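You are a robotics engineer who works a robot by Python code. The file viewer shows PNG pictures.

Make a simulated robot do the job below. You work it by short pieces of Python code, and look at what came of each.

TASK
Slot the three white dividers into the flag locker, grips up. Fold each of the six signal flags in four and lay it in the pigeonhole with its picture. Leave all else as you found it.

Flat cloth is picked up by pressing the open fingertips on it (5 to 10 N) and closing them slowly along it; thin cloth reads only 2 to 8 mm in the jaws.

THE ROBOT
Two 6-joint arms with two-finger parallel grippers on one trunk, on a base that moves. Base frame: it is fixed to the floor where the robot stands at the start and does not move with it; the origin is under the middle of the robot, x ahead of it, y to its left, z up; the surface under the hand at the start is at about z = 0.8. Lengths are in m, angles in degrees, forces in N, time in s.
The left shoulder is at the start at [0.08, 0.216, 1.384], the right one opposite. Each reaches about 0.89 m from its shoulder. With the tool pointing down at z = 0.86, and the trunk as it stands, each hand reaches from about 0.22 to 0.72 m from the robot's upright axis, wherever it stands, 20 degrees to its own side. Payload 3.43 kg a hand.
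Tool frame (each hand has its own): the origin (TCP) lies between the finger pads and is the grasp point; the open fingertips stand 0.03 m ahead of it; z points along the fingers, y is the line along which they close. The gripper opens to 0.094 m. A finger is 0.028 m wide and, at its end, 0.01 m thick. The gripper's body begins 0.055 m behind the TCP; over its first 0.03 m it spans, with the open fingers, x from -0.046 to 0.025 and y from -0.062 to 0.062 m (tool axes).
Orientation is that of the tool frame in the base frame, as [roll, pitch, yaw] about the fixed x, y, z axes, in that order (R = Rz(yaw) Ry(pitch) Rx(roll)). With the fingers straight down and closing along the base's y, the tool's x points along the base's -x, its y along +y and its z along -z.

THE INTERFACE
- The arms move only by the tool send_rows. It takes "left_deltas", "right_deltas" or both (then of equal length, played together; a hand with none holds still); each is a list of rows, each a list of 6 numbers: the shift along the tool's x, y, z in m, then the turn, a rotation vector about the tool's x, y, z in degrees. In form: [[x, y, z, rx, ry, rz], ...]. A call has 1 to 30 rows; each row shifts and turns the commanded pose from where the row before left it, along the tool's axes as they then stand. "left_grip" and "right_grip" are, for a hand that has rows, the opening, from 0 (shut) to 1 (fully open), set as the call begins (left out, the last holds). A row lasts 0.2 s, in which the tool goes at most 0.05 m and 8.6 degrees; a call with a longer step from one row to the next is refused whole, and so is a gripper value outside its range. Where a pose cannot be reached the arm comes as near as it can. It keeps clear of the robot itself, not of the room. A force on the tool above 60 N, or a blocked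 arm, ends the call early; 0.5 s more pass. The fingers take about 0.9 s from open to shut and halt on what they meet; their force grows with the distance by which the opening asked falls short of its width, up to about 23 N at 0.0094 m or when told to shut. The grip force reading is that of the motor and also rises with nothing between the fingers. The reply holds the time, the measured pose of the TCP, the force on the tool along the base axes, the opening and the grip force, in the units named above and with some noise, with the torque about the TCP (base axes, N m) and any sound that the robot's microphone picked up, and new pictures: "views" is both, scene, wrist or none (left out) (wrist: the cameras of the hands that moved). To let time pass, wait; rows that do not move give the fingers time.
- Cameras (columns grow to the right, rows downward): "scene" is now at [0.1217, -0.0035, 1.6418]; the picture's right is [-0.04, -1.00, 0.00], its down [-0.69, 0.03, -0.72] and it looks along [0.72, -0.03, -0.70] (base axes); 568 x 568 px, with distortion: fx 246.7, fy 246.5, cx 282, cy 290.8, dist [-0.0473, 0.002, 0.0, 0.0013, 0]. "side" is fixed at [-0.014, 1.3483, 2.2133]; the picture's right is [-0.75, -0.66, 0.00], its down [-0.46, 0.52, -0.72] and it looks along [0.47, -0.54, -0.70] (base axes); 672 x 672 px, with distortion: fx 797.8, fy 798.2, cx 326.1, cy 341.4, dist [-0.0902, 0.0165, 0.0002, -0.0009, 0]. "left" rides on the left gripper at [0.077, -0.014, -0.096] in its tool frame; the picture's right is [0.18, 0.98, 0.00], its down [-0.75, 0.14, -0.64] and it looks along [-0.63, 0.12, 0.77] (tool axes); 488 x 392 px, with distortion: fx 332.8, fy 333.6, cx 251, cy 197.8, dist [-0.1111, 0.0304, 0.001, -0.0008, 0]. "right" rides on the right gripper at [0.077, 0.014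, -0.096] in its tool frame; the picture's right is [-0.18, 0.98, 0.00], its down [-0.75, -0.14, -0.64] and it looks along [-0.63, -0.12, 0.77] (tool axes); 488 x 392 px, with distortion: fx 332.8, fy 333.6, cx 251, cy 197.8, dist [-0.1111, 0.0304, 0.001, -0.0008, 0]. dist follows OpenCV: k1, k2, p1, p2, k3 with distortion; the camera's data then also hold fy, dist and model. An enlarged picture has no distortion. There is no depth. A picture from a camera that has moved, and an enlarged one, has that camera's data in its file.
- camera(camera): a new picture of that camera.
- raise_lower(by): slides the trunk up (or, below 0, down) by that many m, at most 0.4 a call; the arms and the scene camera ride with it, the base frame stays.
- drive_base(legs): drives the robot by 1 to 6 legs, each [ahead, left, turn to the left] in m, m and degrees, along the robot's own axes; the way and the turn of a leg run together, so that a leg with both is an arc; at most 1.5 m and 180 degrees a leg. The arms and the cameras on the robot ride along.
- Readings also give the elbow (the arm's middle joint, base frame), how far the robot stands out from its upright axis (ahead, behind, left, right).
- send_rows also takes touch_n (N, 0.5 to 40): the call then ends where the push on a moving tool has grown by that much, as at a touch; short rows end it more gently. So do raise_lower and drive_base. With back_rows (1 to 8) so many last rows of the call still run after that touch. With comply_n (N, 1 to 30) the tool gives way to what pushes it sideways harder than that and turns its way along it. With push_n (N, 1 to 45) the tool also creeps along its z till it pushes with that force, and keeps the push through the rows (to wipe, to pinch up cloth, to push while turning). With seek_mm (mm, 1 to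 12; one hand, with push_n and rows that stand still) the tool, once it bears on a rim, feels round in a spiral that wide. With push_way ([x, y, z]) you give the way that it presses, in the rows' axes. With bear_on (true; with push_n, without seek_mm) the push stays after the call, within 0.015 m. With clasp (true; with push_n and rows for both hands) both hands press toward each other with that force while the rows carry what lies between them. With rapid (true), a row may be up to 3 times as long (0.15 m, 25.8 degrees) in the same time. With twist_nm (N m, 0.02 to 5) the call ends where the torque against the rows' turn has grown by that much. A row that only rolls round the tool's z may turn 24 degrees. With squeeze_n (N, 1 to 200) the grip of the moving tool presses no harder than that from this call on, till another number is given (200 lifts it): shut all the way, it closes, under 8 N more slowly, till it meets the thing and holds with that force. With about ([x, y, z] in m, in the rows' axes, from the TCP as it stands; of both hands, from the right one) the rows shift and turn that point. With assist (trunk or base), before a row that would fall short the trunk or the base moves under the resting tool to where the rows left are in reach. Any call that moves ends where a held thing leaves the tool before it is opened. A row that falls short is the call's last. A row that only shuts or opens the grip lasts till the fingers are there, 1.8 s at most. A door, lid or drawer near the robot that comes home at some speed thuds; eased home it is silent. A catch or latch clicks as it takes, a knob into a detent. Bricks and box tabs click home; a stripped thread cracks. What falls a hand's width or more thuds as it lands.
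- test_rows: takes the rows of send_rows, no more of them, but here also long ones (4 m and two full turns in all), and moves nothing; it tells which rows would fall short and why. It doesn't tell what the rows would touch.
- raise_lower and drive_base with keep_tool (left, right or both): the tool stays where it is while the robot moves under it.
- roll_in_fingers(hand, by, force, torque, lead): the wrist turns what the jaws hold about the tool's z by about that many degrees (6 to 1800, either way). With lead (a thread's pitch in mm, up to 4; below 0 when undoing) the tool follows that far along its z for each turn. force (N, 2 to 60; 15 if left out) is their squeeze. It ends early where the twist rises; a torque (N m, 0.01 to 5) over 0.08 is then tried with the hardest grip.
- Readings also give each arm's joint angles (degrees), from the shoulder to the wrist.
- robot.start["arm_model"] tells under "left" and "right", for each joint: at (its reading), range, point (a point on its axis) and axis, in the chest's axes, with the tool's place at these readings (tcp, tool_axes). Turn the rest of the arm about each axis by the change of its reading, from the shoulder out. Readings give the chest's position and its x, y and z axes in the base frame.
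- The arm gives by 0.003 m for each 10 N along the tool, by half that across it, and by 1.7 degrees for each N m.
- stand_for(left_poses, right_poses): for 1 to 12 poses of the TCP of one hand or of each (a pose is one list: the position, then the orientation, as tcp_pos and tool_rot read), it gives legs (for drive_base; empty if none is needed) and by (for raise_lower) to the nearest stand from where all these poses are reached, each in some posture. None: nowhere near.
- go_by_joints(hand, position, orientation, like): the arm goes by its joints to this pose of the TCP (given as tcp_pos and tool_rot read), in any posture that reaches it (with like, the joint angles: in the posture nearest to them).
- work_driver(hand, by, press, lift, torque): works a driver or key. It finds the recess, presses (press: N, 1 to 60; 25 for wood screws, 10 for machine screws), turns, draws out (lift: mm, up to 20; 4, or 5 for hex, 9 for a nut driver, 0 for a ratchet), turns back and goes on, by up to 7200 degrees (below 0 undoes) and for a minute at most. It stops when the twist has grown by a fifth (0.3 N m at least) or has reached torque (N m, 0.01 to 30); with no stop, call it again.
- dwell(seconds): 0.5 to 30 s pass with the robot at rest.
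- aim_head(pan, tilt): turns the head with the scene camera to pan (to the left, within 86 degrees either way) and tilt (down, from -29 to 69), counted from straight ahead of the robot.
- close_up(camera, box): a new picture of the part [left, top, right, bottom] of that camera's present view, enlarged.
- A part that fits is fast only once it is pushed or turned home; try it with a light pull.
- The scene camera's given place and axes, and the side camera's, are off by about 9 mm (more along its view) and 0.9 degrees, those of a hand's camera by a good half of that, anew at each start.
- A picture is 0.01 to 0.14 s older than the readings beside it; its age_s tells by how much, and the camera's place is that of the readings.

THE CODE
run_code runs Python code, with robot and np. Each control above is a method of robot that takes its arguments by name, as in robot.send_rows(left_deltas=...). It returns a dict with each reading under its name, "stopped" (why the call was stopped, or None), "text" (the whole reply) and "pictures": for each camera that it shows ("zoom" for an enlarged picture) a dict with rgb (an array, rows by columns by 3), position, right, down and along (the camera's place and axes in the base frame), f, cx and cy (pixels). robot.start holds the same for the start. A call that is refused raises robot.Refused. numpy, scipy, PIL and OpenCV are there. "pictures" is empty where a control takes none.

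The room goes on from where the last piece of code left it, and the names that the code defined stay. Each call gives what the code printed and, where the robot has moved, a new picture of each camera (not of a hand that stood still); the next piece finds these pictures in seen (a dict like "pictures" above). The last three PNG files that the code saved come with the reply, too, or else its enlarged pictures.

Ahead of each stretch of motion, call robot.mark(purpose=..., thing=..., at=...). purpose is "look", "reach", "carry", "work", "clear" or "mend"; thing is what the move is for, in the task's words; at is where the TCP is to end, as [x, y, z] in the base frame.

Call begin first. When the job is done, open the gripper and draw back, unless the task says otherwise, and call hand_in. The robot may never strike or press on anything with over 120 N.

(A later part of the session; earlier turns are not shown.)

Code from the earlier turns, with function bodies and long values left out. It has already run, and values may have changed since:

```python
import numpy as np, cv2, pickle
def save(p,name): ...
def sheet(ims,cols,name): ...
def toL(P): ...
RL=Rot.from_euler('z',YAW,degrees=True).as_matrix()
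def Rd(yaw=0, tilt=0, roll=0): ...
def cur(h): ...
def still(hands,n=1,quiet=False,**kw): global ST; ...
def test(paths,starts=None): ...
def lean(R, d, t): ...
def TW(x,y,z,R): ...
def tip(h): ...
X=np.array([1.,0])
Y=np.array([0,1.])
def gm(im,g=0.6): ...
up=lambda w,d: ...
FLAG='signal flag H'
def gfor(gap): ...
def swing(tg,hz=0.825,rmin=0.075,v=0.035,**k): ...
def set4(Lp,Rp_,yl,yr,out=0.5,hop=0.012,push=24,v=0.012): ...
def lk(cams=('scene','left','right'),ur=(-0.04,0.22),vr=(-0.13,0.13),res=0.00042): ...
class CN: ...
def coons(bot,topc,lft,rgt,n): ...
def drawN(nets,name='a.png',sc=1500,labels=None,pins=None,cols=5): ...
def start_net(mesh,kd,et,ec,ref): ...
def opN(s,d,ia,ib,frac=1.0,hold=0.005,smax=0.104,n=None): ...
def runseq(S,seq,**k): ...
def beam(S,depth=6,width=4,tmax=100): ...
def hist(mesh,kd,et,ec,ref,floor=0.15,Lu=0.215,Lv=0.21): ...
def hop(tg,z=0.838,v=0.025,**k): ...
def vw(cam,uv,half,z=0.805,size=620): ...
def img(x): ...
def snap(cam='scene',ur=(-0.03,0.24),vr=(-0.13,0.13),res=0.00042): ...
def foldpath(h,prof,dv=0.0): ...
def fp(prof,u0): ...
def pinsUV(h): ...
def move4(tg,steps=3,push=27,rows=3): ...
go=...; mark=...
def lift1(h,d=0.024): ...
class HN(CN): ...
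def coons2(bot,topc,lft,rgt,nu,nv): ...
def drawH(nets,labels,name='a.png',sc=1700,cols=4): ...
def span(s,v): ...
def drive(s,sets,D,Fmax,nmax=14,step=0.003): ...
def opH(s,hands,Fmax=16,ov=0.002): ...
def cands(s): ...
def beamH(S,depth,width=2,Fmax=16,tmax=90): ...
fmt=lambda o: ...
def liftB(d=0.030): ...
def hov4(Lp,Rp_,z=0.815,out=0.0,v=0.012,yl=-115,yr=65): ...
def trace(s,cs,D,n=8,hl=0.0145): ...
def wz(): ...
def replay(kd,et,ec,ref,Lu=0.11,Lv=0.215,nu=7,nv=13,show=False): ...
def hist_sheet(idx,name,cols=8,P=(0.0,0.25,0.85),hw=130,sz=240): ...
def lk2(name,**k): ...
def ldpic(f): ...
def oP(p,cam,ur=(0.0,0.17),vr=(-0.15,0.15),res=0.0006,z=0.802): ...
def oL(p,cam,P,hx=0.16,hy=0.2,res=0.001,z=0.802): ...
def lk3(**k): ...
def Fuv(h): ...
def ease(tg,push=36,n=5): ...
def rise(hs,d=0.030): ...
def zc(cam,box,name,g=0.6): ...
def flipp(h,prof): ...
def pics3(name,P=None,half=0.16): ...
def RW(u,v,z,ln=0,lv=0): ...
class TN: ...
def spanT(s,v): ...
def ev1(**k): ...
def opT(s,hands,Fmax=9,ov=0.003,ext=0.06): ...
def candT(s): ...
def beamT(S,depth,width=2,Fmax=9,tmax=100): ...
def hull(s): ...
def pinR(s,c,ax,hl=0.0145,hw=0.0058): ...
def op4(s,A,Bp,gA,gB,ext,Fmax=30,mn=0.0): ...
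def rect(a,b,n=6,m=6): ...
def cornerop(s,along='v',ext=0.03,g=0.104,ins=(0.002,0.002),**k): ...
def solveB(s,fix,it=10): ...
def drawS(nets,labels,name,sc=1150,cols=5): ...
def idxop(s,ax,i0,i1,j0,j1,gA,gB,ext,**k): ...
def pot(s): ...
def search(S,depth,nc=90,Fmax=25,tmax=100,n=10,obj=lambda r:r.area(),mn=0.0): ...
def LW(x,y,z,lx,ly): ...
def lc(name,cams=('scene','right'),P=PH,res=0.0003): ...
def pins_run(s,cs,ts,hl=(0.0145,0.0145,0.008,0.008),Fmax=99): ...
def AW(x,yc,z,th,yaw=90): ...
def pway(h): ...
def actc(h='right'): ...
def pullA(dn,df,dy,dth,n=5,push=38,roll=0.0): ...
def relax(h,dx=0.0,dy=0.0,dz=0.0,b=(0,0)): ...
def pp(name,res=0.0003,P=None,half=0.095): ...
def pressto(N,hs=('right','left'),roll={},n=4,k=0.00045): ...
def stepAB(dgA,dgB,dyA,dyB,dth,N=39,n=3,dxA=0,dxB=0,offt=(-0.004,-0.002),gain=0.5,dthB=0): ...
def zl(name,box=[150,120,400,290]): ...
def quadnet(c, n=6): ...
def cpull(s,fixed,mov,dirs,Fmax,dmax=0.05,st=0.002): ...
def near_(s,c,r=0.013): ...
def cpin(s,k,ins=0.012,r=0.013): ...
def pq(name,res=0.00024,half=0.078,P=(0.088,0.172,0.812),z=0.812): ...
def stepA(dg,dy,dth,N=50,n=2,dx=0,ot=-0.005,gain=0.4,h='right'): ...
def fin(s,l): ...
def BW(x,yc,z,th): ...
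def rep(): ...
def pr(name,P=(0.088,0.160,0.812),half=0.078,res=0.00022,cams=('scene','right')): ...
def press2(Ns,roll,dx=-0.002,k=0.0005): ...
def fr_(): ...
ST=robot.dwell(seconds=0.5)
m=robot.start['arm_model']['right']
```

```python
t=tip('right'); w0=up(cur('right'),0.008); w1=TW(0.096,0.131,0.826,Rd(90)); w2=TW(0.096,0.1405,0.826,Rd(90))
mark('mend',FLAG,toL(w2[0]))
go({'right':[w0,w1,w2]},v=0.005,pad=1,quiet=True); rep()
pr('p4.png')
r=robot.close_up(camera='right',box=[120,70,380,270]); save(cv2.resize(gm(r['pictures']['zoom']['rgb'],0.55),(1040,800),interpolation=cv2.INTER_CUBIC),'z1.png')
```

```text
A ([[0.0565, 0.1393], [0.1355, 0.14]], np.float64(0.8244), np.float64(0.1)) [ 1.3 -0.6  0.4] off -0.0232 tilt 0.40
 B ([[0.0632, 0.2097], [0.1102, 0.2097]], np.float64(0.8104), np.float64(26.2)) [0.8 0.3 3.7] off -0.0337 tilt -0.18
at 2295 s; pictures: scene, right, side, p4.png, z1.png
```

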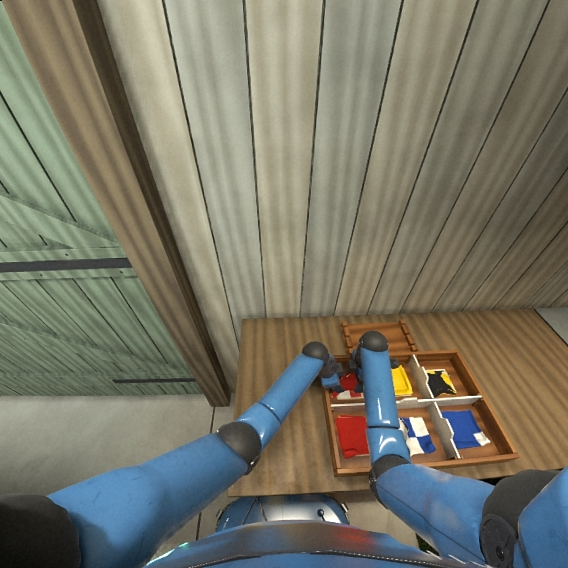

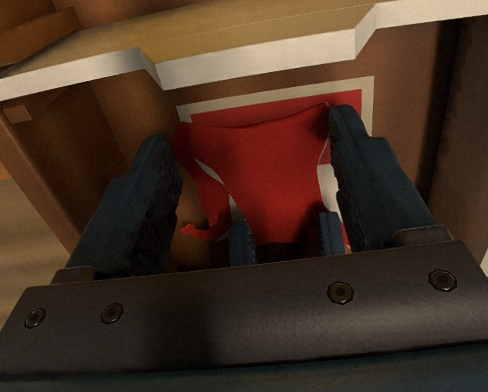

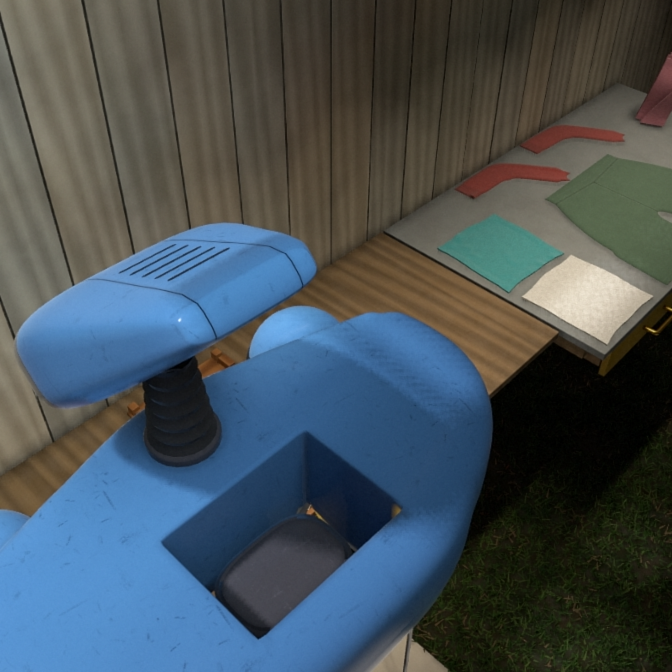

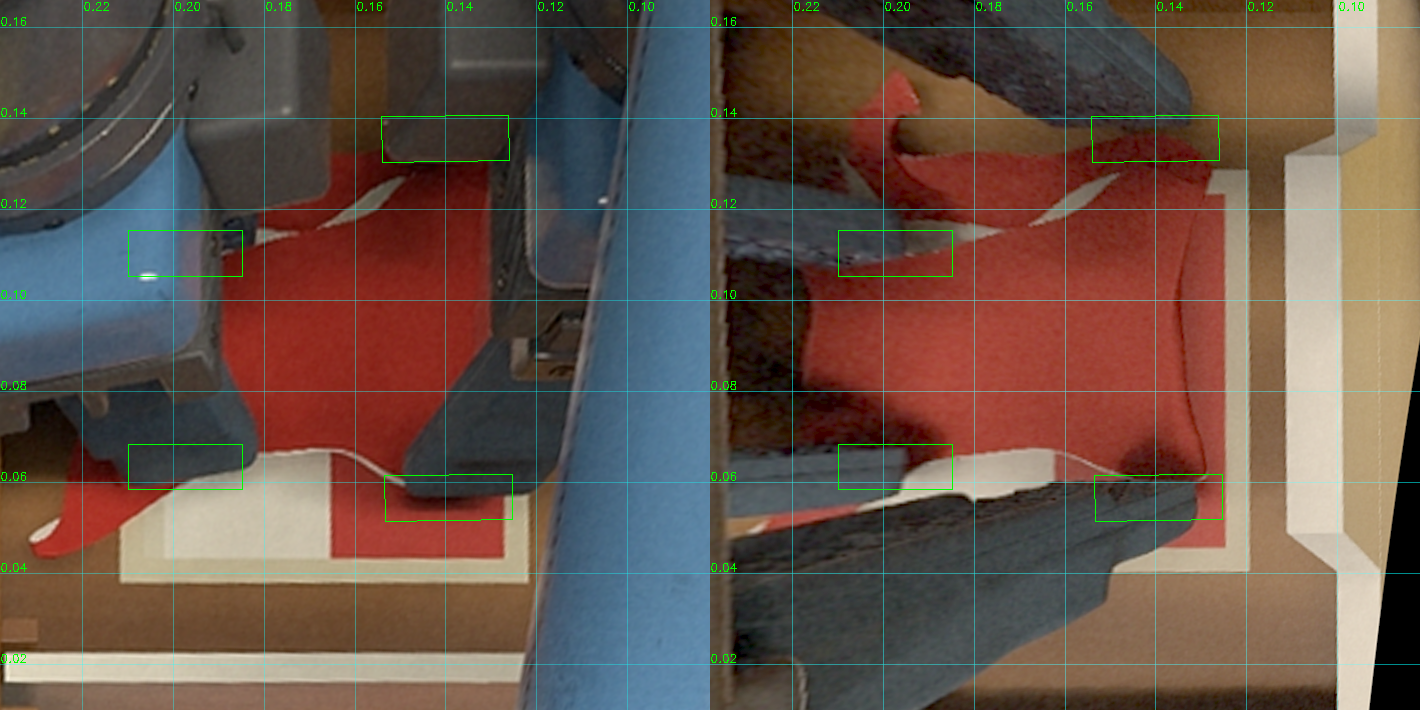

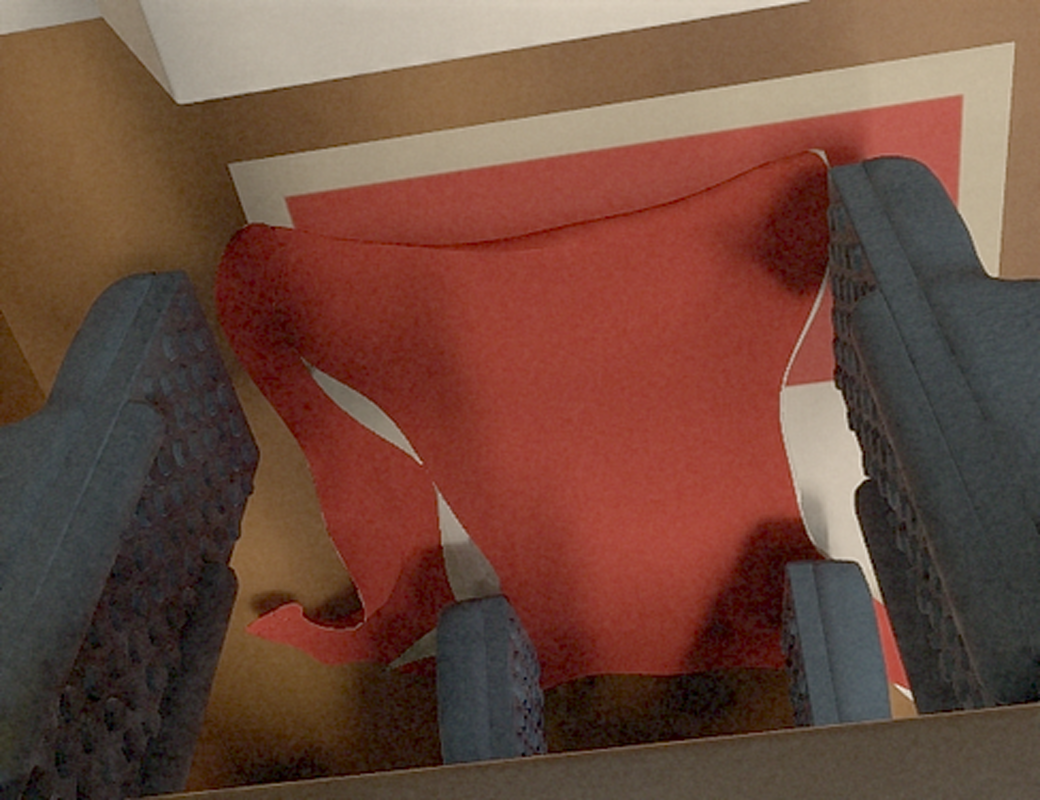

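```python
wb0=BW(0.0862,0.2102,0.8165,26); wb=BW(0.0830,0.2115,0.8130,25.5)
wa0=TW(0.0955,0.1400,0.8200,Rd(90)); wa=TW(0.0953,0.1400,0.8130,Rd(90))
mark('reach',FLAG,toL(wa[0]))
still(['right'],n=2,quiet=True,right_grip=gfor(0.0505))
go({'right':[wa0,wa],'left':[wb0,wb]},n=6,pad=1,quiet=True); rep()
mark('work',FLAG,toL(wa[0]))
pressto(24,roll={'right':-0.6,'left':-0.55},k=0.00055)
press2({'right':44,'left':30},{'right':-0.45,'left':-0.35})
frames=[]; fr_(); sheet(frames,1,'p5.png')
```

```text
A ([[0.0657, 0.1403], [0.1257, 0.1403]], np.float64(0.8123), np.float64(0.2)) [ 0.7 -0.1  0.2] off -0.0227 tilt -0.20
 B ([[0.0586, 0.2119], [0.1056, 0.2119]], np.float64(0.8107), np.float64(25.6)) [ 1.8 -1.4  1. ] off -0.0018 tilt -0.36
 A ([[0.0652, 0.1407], [0.1252, 0.1402]], np.float64(0.8106), np.float64(-0.4)) [ 0.1 -2.3 20.1] off -0.0189 tilt -0.20
 B ([[0.0591, 0.2114], [0.1059, 0.2114]], np.float64(0.8101), np.float64(26.0)) [-1.3  1.6 21.5] off -0.0177 tilt 0.09
 A ([[0.0652, 0.1404], [0.1252, 0.1402]], np.float64(0.8104), np.float64(-0.3)) [-0.8 -0.5 43.4] off -0.0081 tilt -0.20
 B ([[0.0588, 0.2116], [0.1056, 0.2116]], np.float64(0.81), np.float64(26.3)) [ 5.3 -2.5 24.3] off -0.0179 tilt 0.09
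at 2301 s; pictures: scene, right, left, side, p5.png
```

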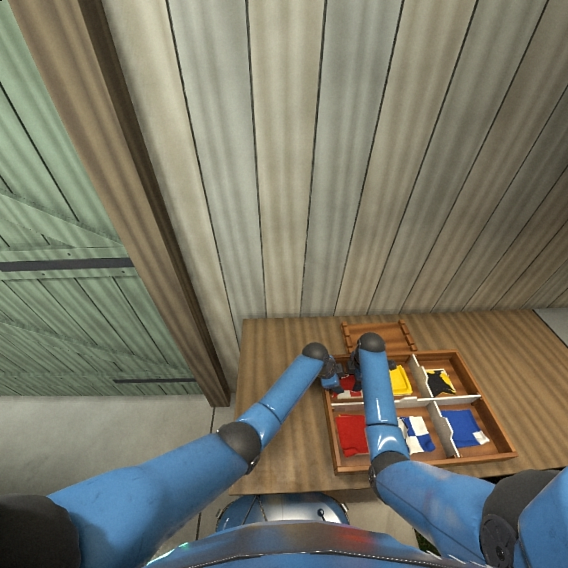

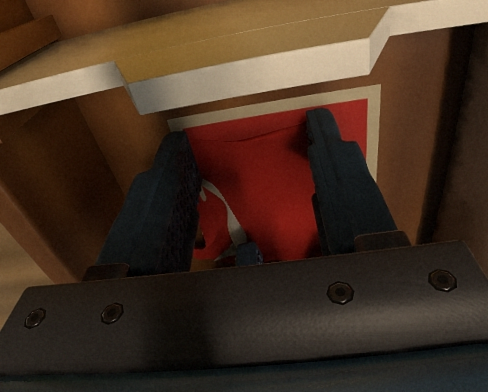

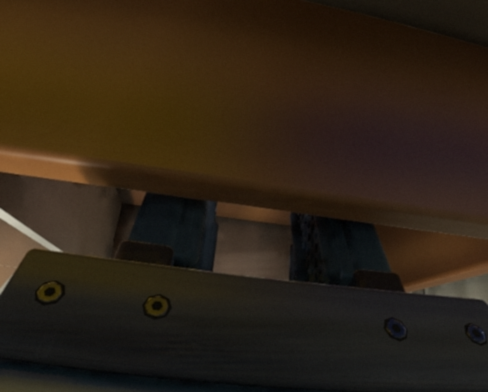

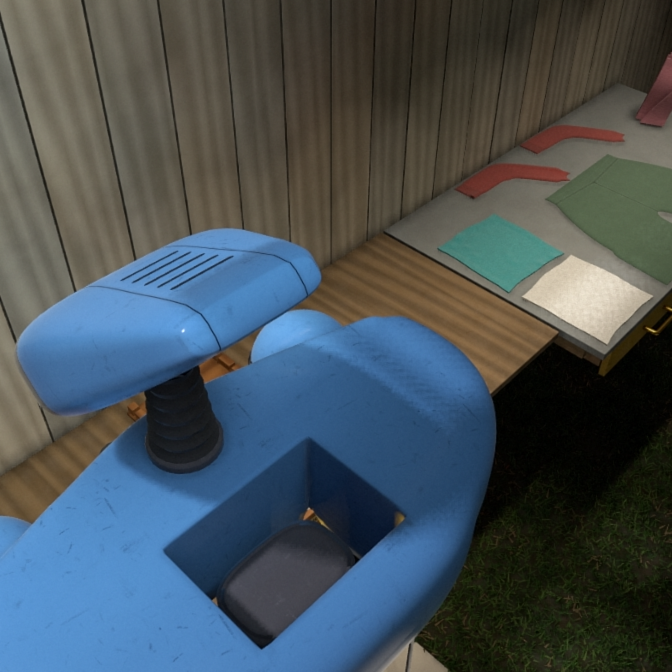

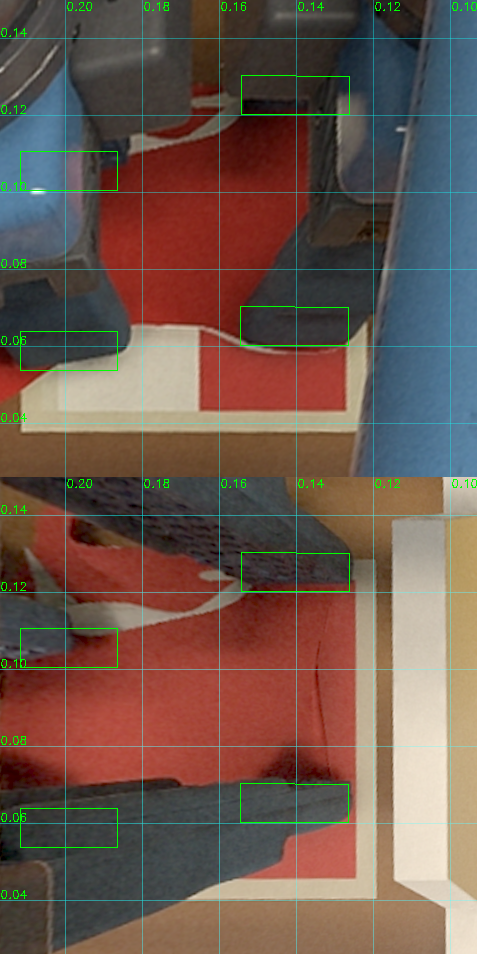

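```python
press2({'left':31},{'left':-0.35},dx=0.0)
stepA(0.011,-0.008,-0.9,N=44,n=3,ot=-0.004); fr_()
stepA(0.010,-0.006,-0.4,N=44,n=3,ot=-0.004); fr_()
sheet(frames[-3:],3,'p5.png')
```

```text
A ([[0.0652, 0.1404], [0.1252, 0.1402]], np.float64(0.8104), np.float64(-0.4)) [ 1.3 -1.5 42.4] off -0.0106 tilt -0.10
 B ([[0.059, 0.2115], [0.1058, 0.2115]], np.float64(0.81), np.float64(26.5)) [ 0.4  2.1 32.8] off -0.0064 tilt -0.09
 A ([[0.0623, 0.1385], [0.1295, 0.1386]], np.float64(0.8104), np.float64(-0.3)) [ 2.4 10.7 41.3] off -0.0115 tilt -0.10
 B ([[0.059, 0.2114], [0.1058, 0.2115]], np.float64(0.81), np.float64(26.8)) [ 0.3 -0.4 31.2] off -0.0055 tilt -0.09
   lag 0.0038
 A ([[0.0593, 0.1352], [0.1325, 0.1356]], np.float64(0.8103), np.float64(-0.2)) [-1.8 18.1 43.9] off -0.0016 tilt -0.10
 B ([[0.059, 0.2113], [0.1058, 0.2114]], np.float64(0.81), np.float64(27.0)) [ 1.6 -2.1 29.5] off -0.0076 tilt -0.09
   lag 0.004
at 2304 s; pictures: scene, right, side, p5.png
```

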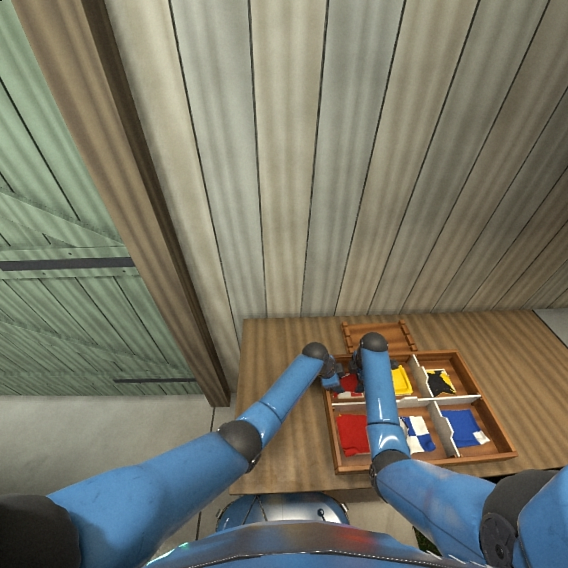

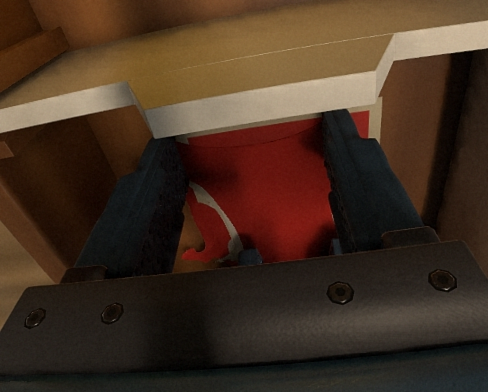

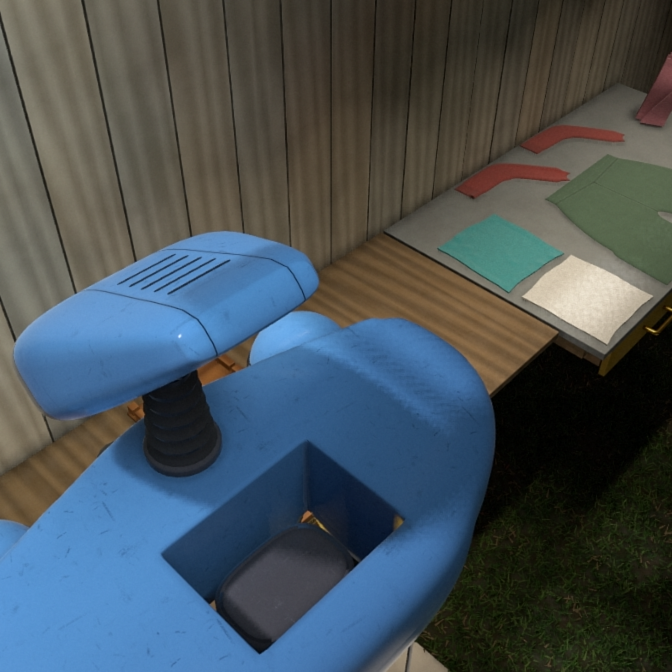

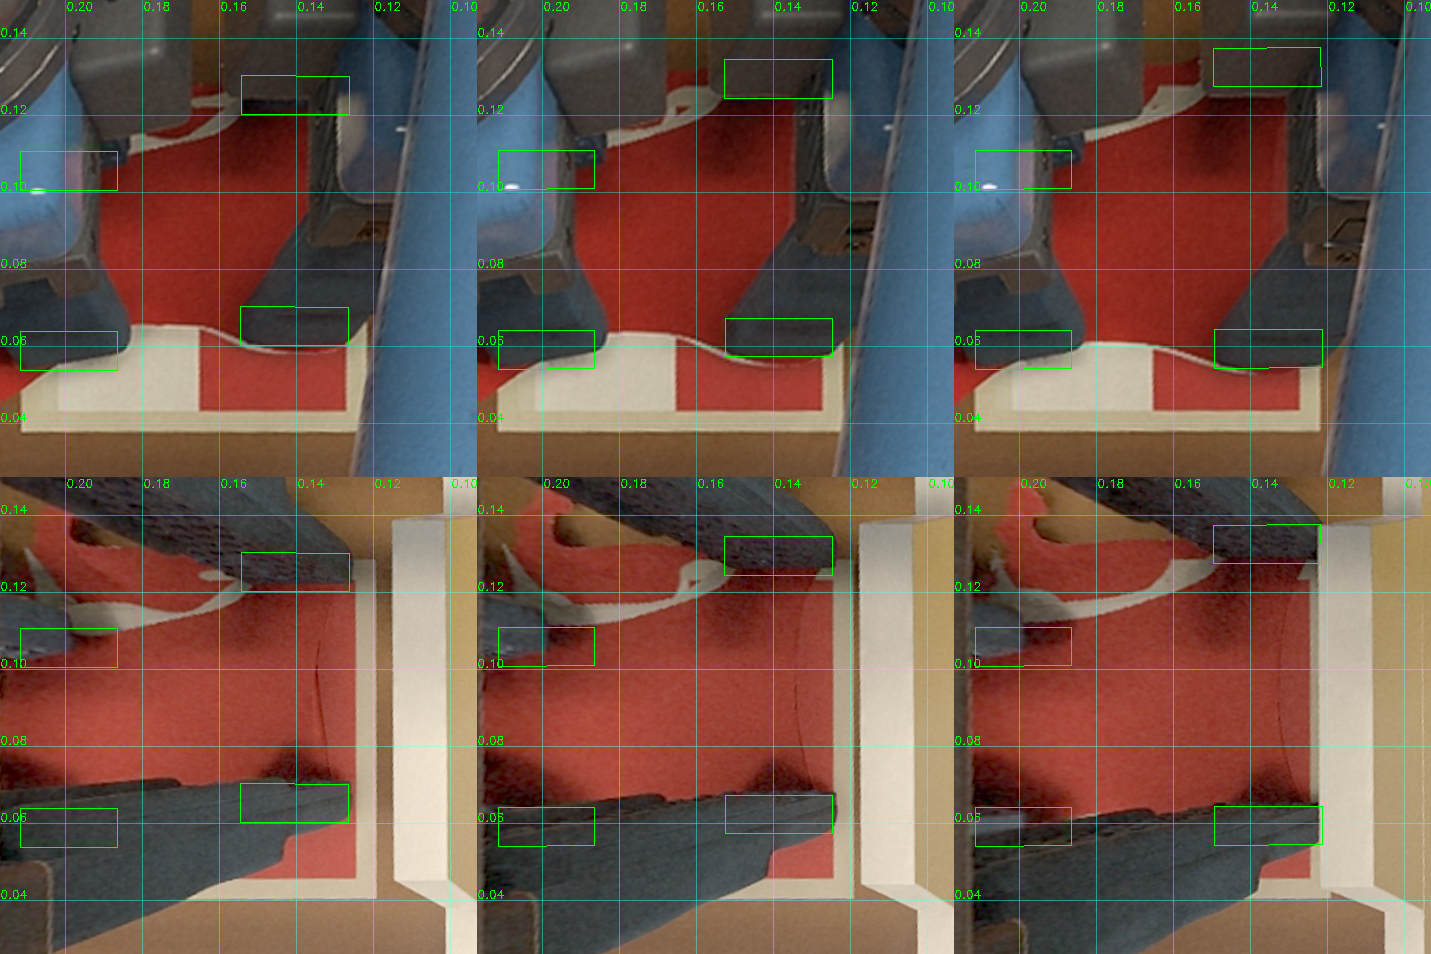

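```python
stepA(0.010,-0.005,0,N=44,n=3,ot=-0.004); fr_()
sheet(frames[-3:],3,'p5.png')
```

```text
A ([[0.0543, 0.1304], [0.135, 0.1311]], np.float64(0.8102), np.float64(-0.3)) [-4.  18.6 45.1] off 0.0056 tilt 0.00
 B ([[0.0593, 0.2108], [0.1061, 0.2109]], np.float64(0.81), np.float64(27.0)) [ 2.2 -2.6 28.6] off -0.0076 tilt -0.09
   lag 0.0024
at 2306 s; pictures: scene, right, side, p5.png
```

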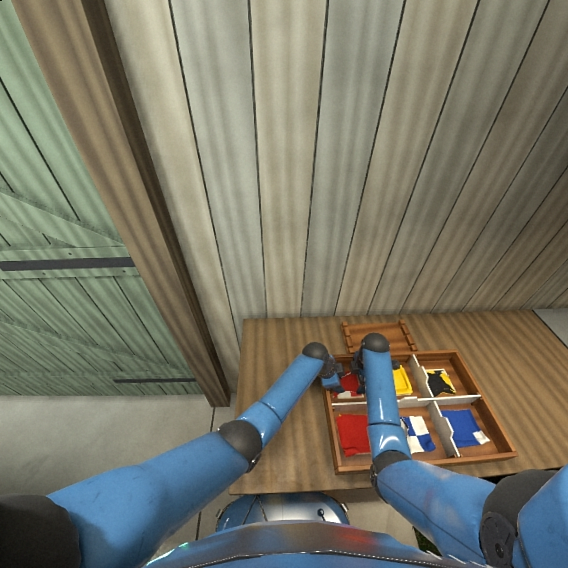

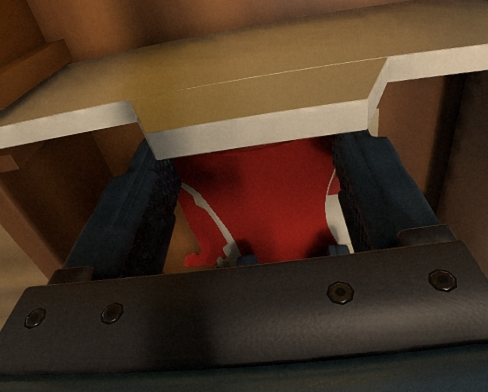

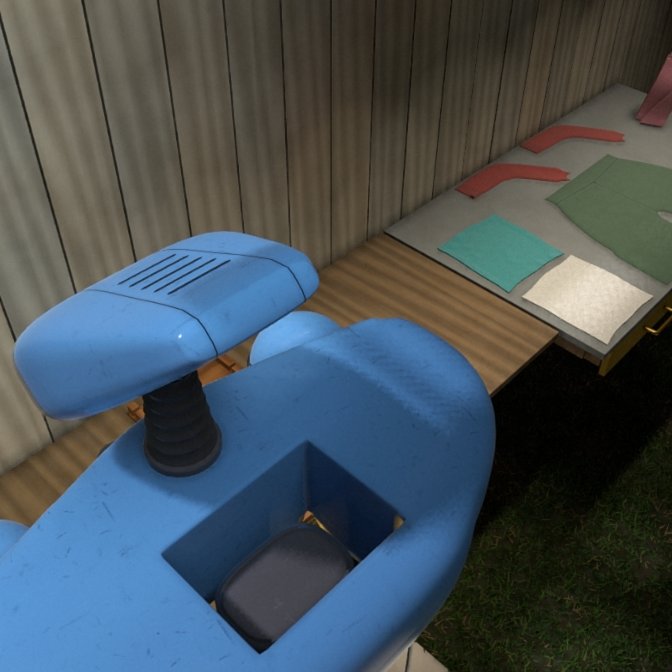

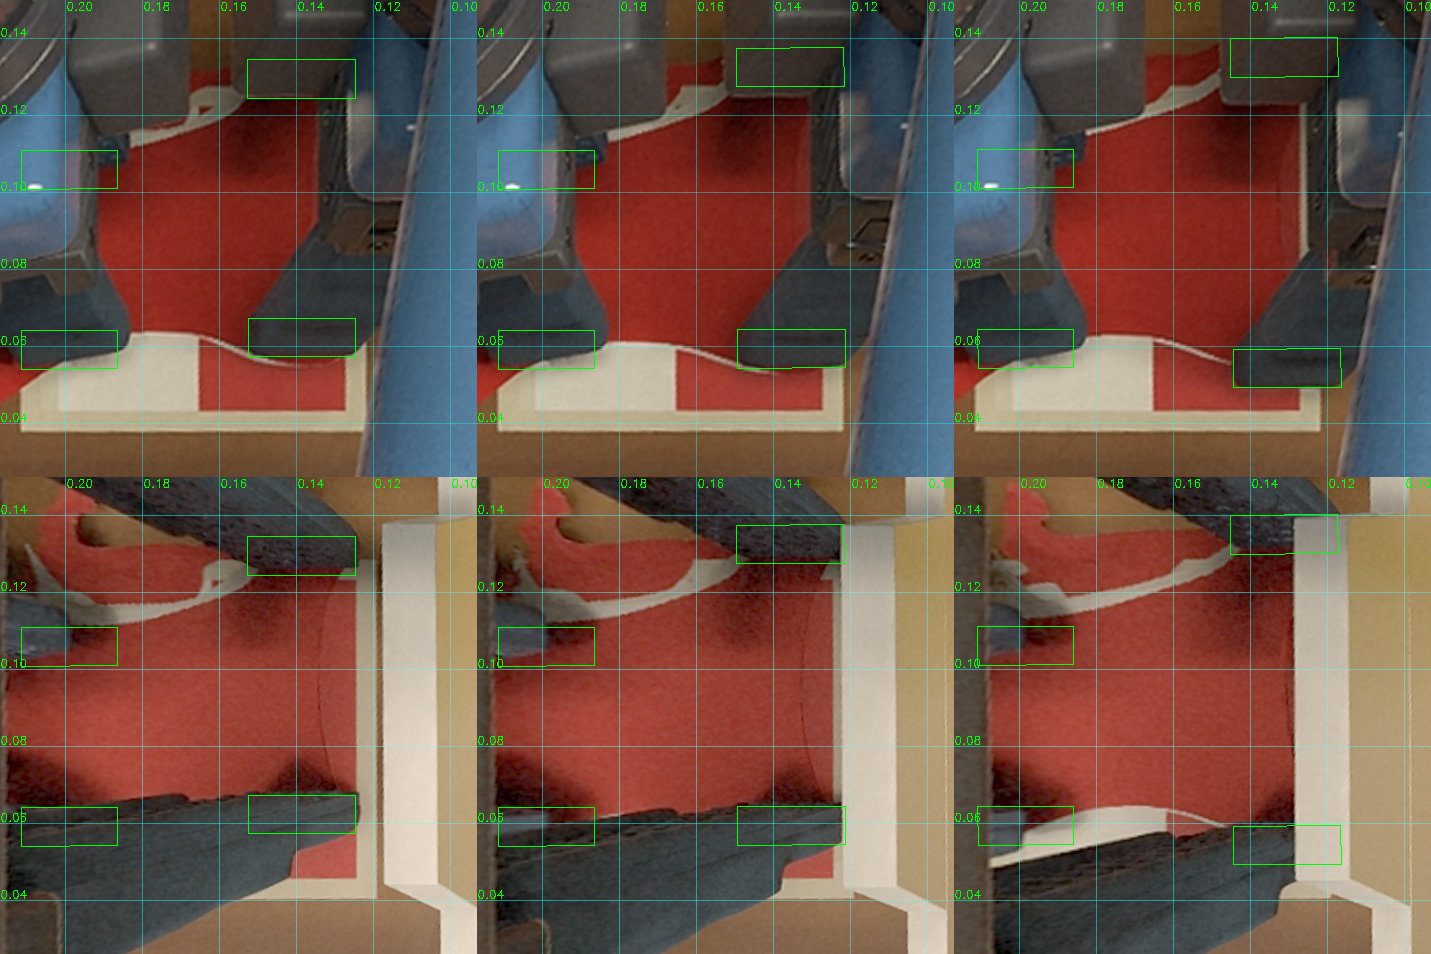

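```python
wa=relax('right',0,0.0025,0.005,b=(0,0)); wa=(wa[0],lean(wa[1],Y,1.2)); wb=relax('left',0,0,0.002)
mark('clear',FLAG,toL(wa[0])+[0,0,0.07])
go({'right':[wa],'left':[wb]},n=5,pad=1,quiet=True,right_grip=gfor(ST['right_finger_gap']-0.005)); rep()
wa=relax('right',0,0,0.020); wb=relax('left',0,0,0.018)
go({'right':[wa],'left':[wb]},n=11,pad=0,quiet=True); rep()
```

```text
A ([[0.0563, 0.1321], [0.1323, 0.1319]], np.float64(0.8102), np.float64(-0.4)) [ 2.7 -5.9 33.1] off 0.0001 tilt 0.10
 B ([[0.0604, 0.2092], [0.1068, 0.2093]], np.float64(0.8101), np.float64(26.3)) [-1.5  2.5 27.7] off -0.0029 tilt -0.18
 A ([[0.0561, 0.1301], [0.1316, 0.13]], np.float64(0.8124), np.float64(-0.1)) [ 0.9  0.  -1.7] off 0.0636 tilt -1.40
 B ([[0.0593, 0.2112], [0.1063, 0.2113]], np.float64(0.8114), np.float64(25.7)) [ 0.8 -0.4 -1.1] off 0.1336 tilt -1.35
at 2310 s; pictures: scene, right, side
```

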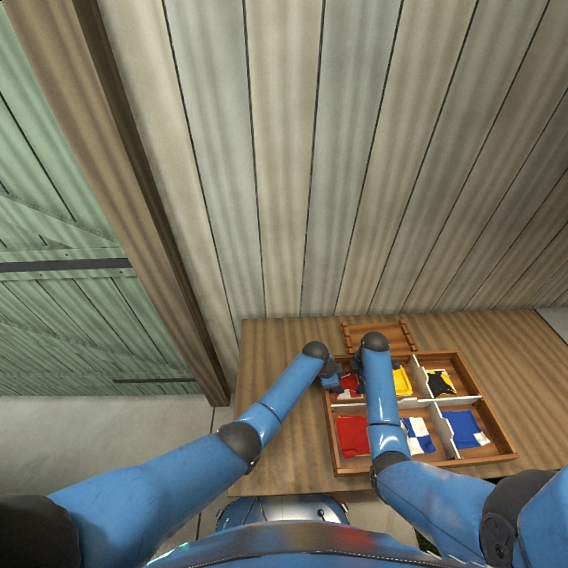

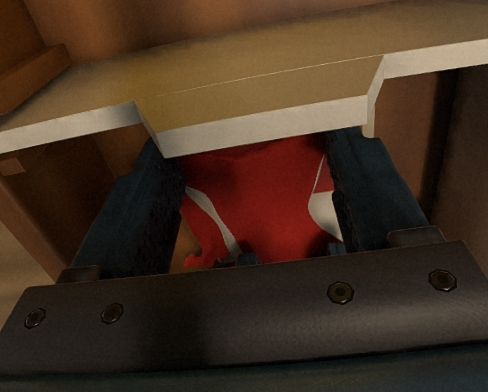

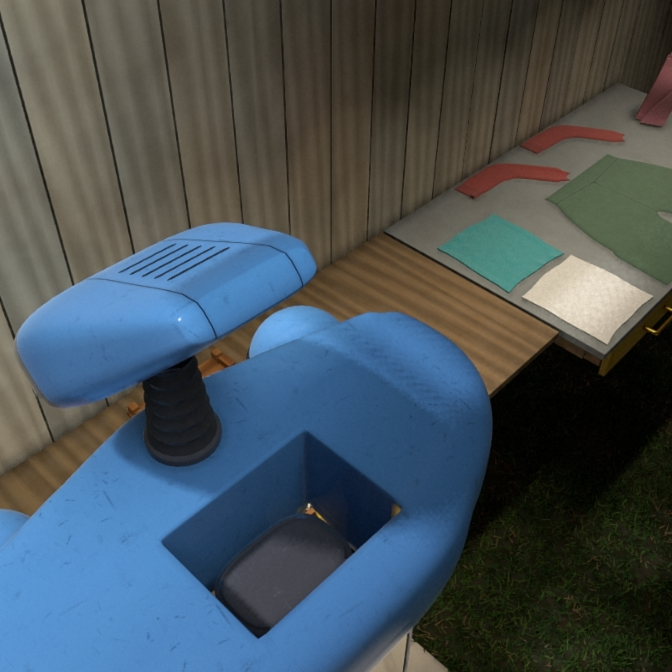

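```python
def viewpose(z=0.893):
    ta=tip('right'); tb=tip('left')
    wa0=up(cur('right'),0.012); wb0=up(cur('left'),0.012)
    go({'right':[wa0],'left':[wb0]},n=4,pad=0,quiet=True)
    wa1=TW(ta[0]-0.003,min(ta[1],0.128),0.862,Rd(90)); wb1=TW(tb[0]+0.004,0.222,0.862,lean(Rd(-90),-Y,8))
    wb2=TW(0.090,0.232,z,lean(Rd(-90),X,8)); wa2=TW(0.090,0.118,z,lean(Rd(90),X,8))
    mark('clear',FLAG,toL(wa2[0]))
    go({'right':[wa1,wa2],'left':[wb1,wb2]},v=0.016,pad=1,quiet=True,left_grip=1.0,right_grip=1.0); print(ST['stopped'])
viewpose()
pq('p4.png')
```

```text
None
at 2314 s; pictures: scene, right, left, side, p4.png
```

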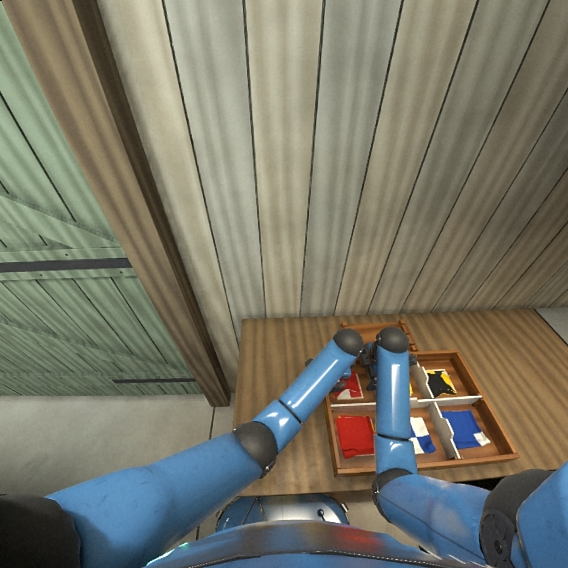

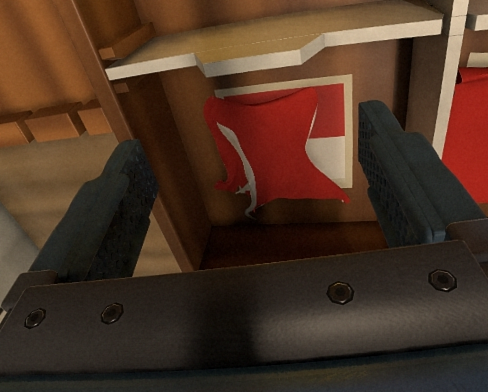

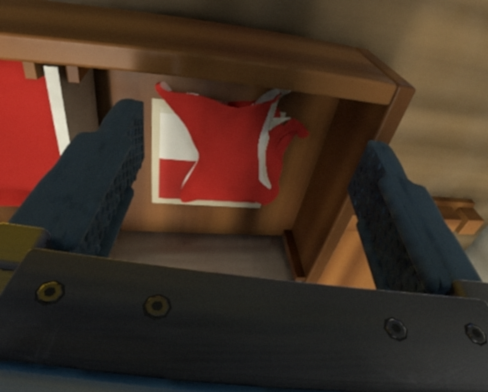

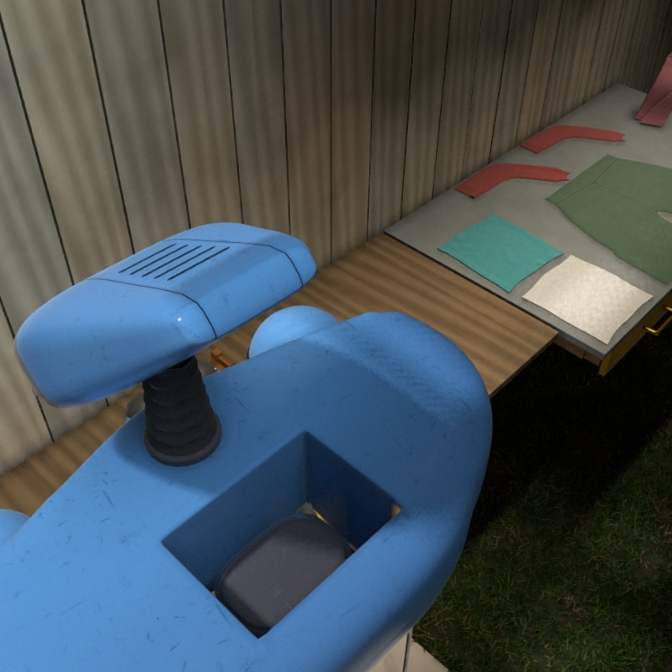

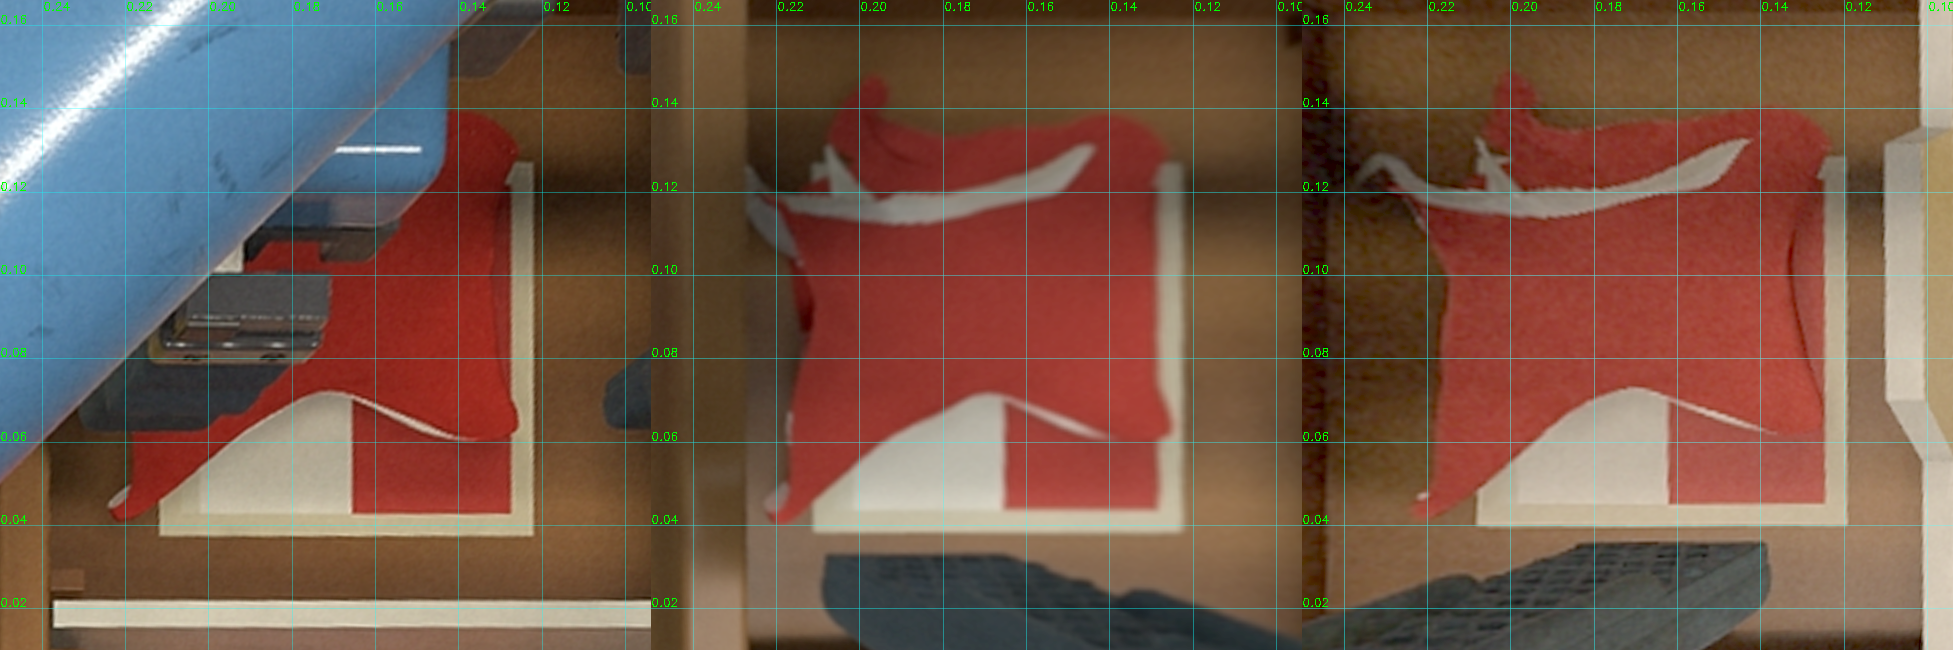

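```python
wa1=AW(0.096,0.128,0.858,15); wa2=AW(0.0975,0.1385,0.823,24)
wb1=TW(0.092,0.220,0.860,Rd(-90)); wb2=TW(0.0925,0.2095,0.823,Rd(-90))
test({'right':[wa1,wa2],'left':[wb1,wb2]})
mark('reach',FLAG,toL(wb2[0]))
go({'right':[wa1,wa2],'left':[wb1,wb2]},v=0.015,pad=1,quiet=True,left_grip=gfor(0.071),right_grip=gfor(0.051)); rep()
pr('p4.png',P=(0.092,0.172,0.812),cams=('scene','left'))
```

```text
every row is in reach
 A ([[0.0666, 0.1387], [0.128, 0.139]], np.float64(0.8227), np.float64(24.1)) [0.7 0.8 2.2] off -0.0567 tilt 0.18
 B ([[0.0529, 0.2091], [0.1337, 0.2087]], np.float64(0.823), np.float64(0.1)) [-0.6 -0.3 -0.9] off -0.0613 tilt 0.10
at 2316 s; pictures: scene, right, left, side, p4.png
```

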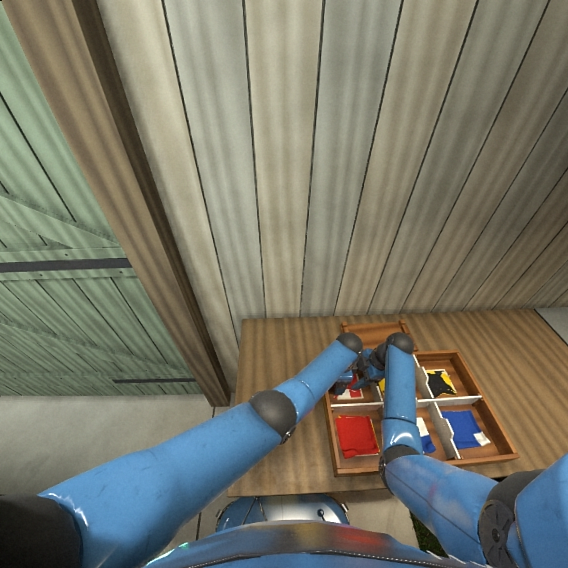

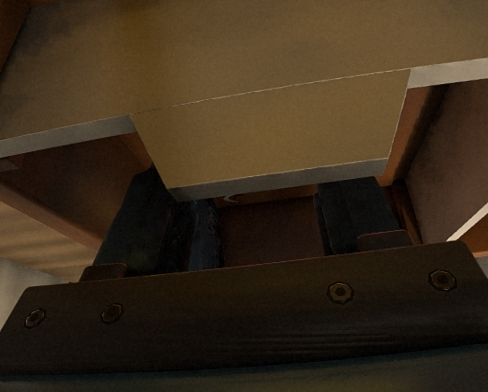

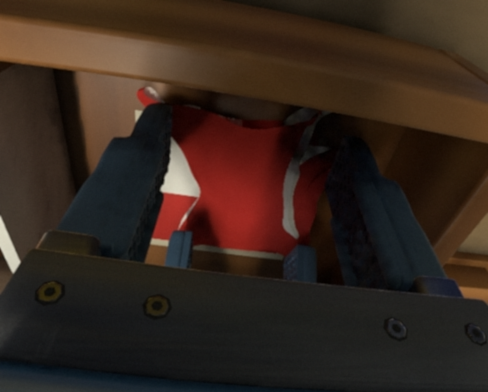

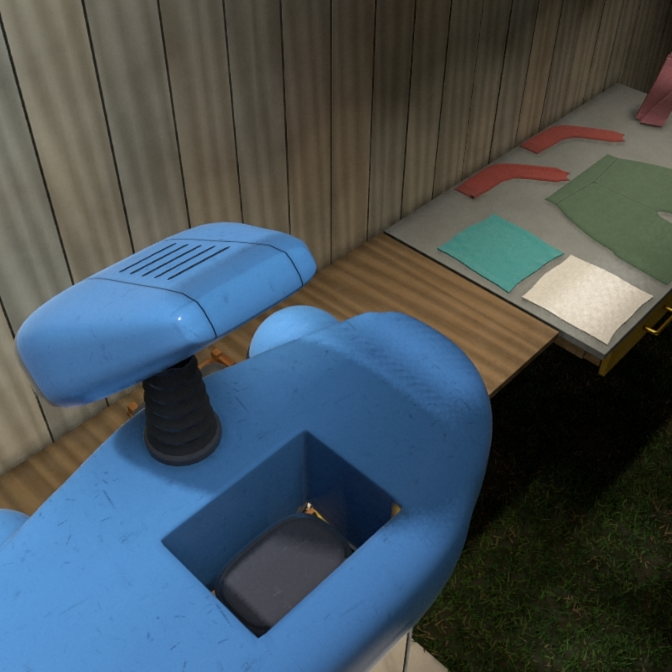

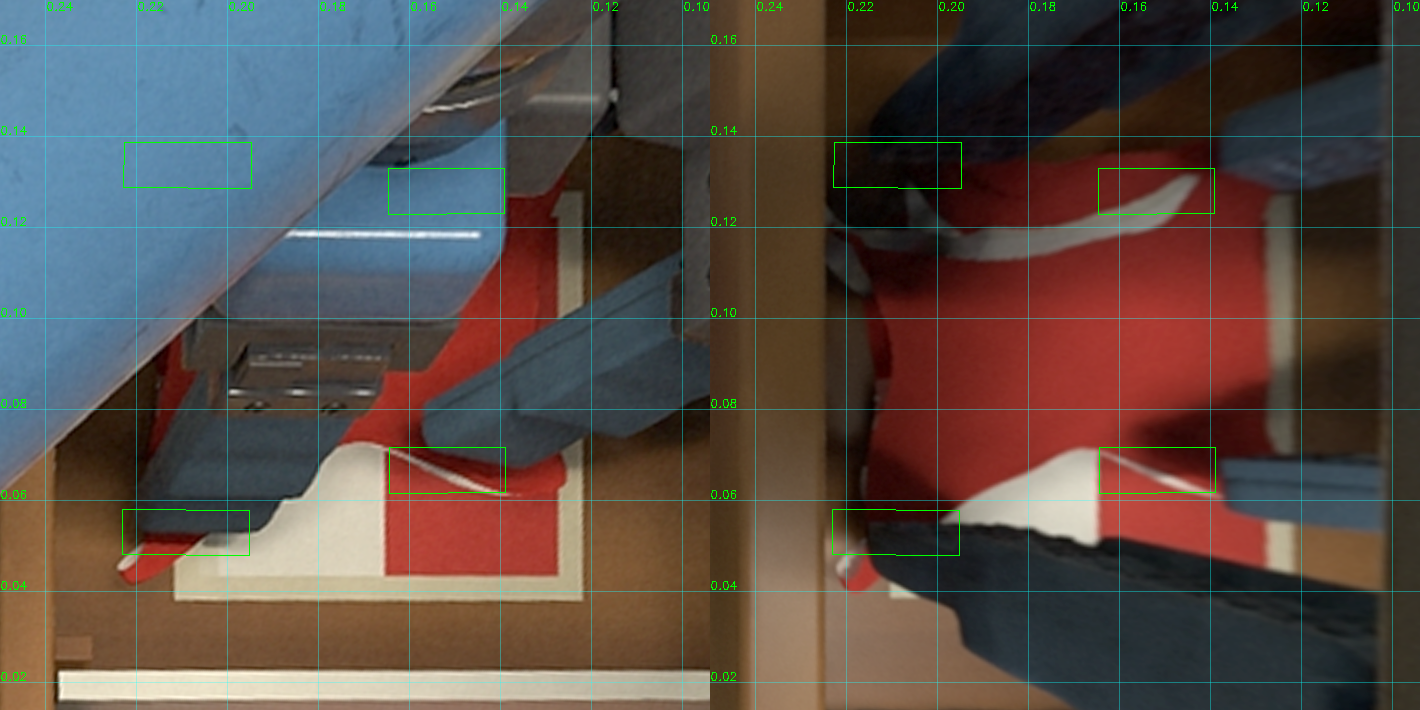

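```python
wa=AW(0.0978,0.1375,0.8128,24.5); wb=TW(0.0895,0.2070,0.8125,Rd(-90))
mark('work',FLAG,toL(wb[0]))
go({'right':[wa],'left':[wb]},n=4,pad=1,quiet=True); rep()
pressto(24,roll={'right':-0.65,'left':-0.85},k=0.00055)
press2({'right':30,'left':42},{'right':-0.4,'left':-0.4},dx=-0.0015)
def fr_(): frames.append(np.vstack(pr(None,P=(0.092,0.185,0.812),half=0.064,res=0.00026,cams=('scene','left'))))
frames=[]; fr_(); sheet(frames,1,'p5.png')
```

```text
A ([[0.0673, 0.138], [0.1287, 0.1376]], np.float64(0.8128), np.float64(24.6)) [0.1 1.1 1.8] off -0.0128 tilt 0.18
 B ([[0.049, 0.2068], [0.1298, 0.2069]], np.float64(0.8128), np.float64(0.0)) [-0.3  1.3  0.7] off 0.0196 tilt 0.20
 A ([[0.0676, 0.1379], [0.1288, 0.1375]], np.float64(0.8103), np.float64(24.5)) [ 0.7 -0.4 20.5] off -0.0066 tilt 0.09
 B ([[0.0503, 0.2061], [0.1311, 0.2064]], np.float64(0.8101), np.float64(-0.2)) [-2.2  6.  19.7] off 0.0025 tilt -0.20
 A ([[0.0677, 0.1377], [0.1289, 0.1375]], np.float64(0.8102), np.float64(24.5)) [-0.8  1.6 29.4] off -0.0026 tilt 0.09
 B ([[0.0502, 0.2062], [0.1306, 0.2065]], np.float64(0.8101), np.float64(-0.5)) [ 3.9  0.1 16.6] off -0.0208 tilt -0.20
at 2320 s; pictures: scene, right, left, side, p5.png
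```

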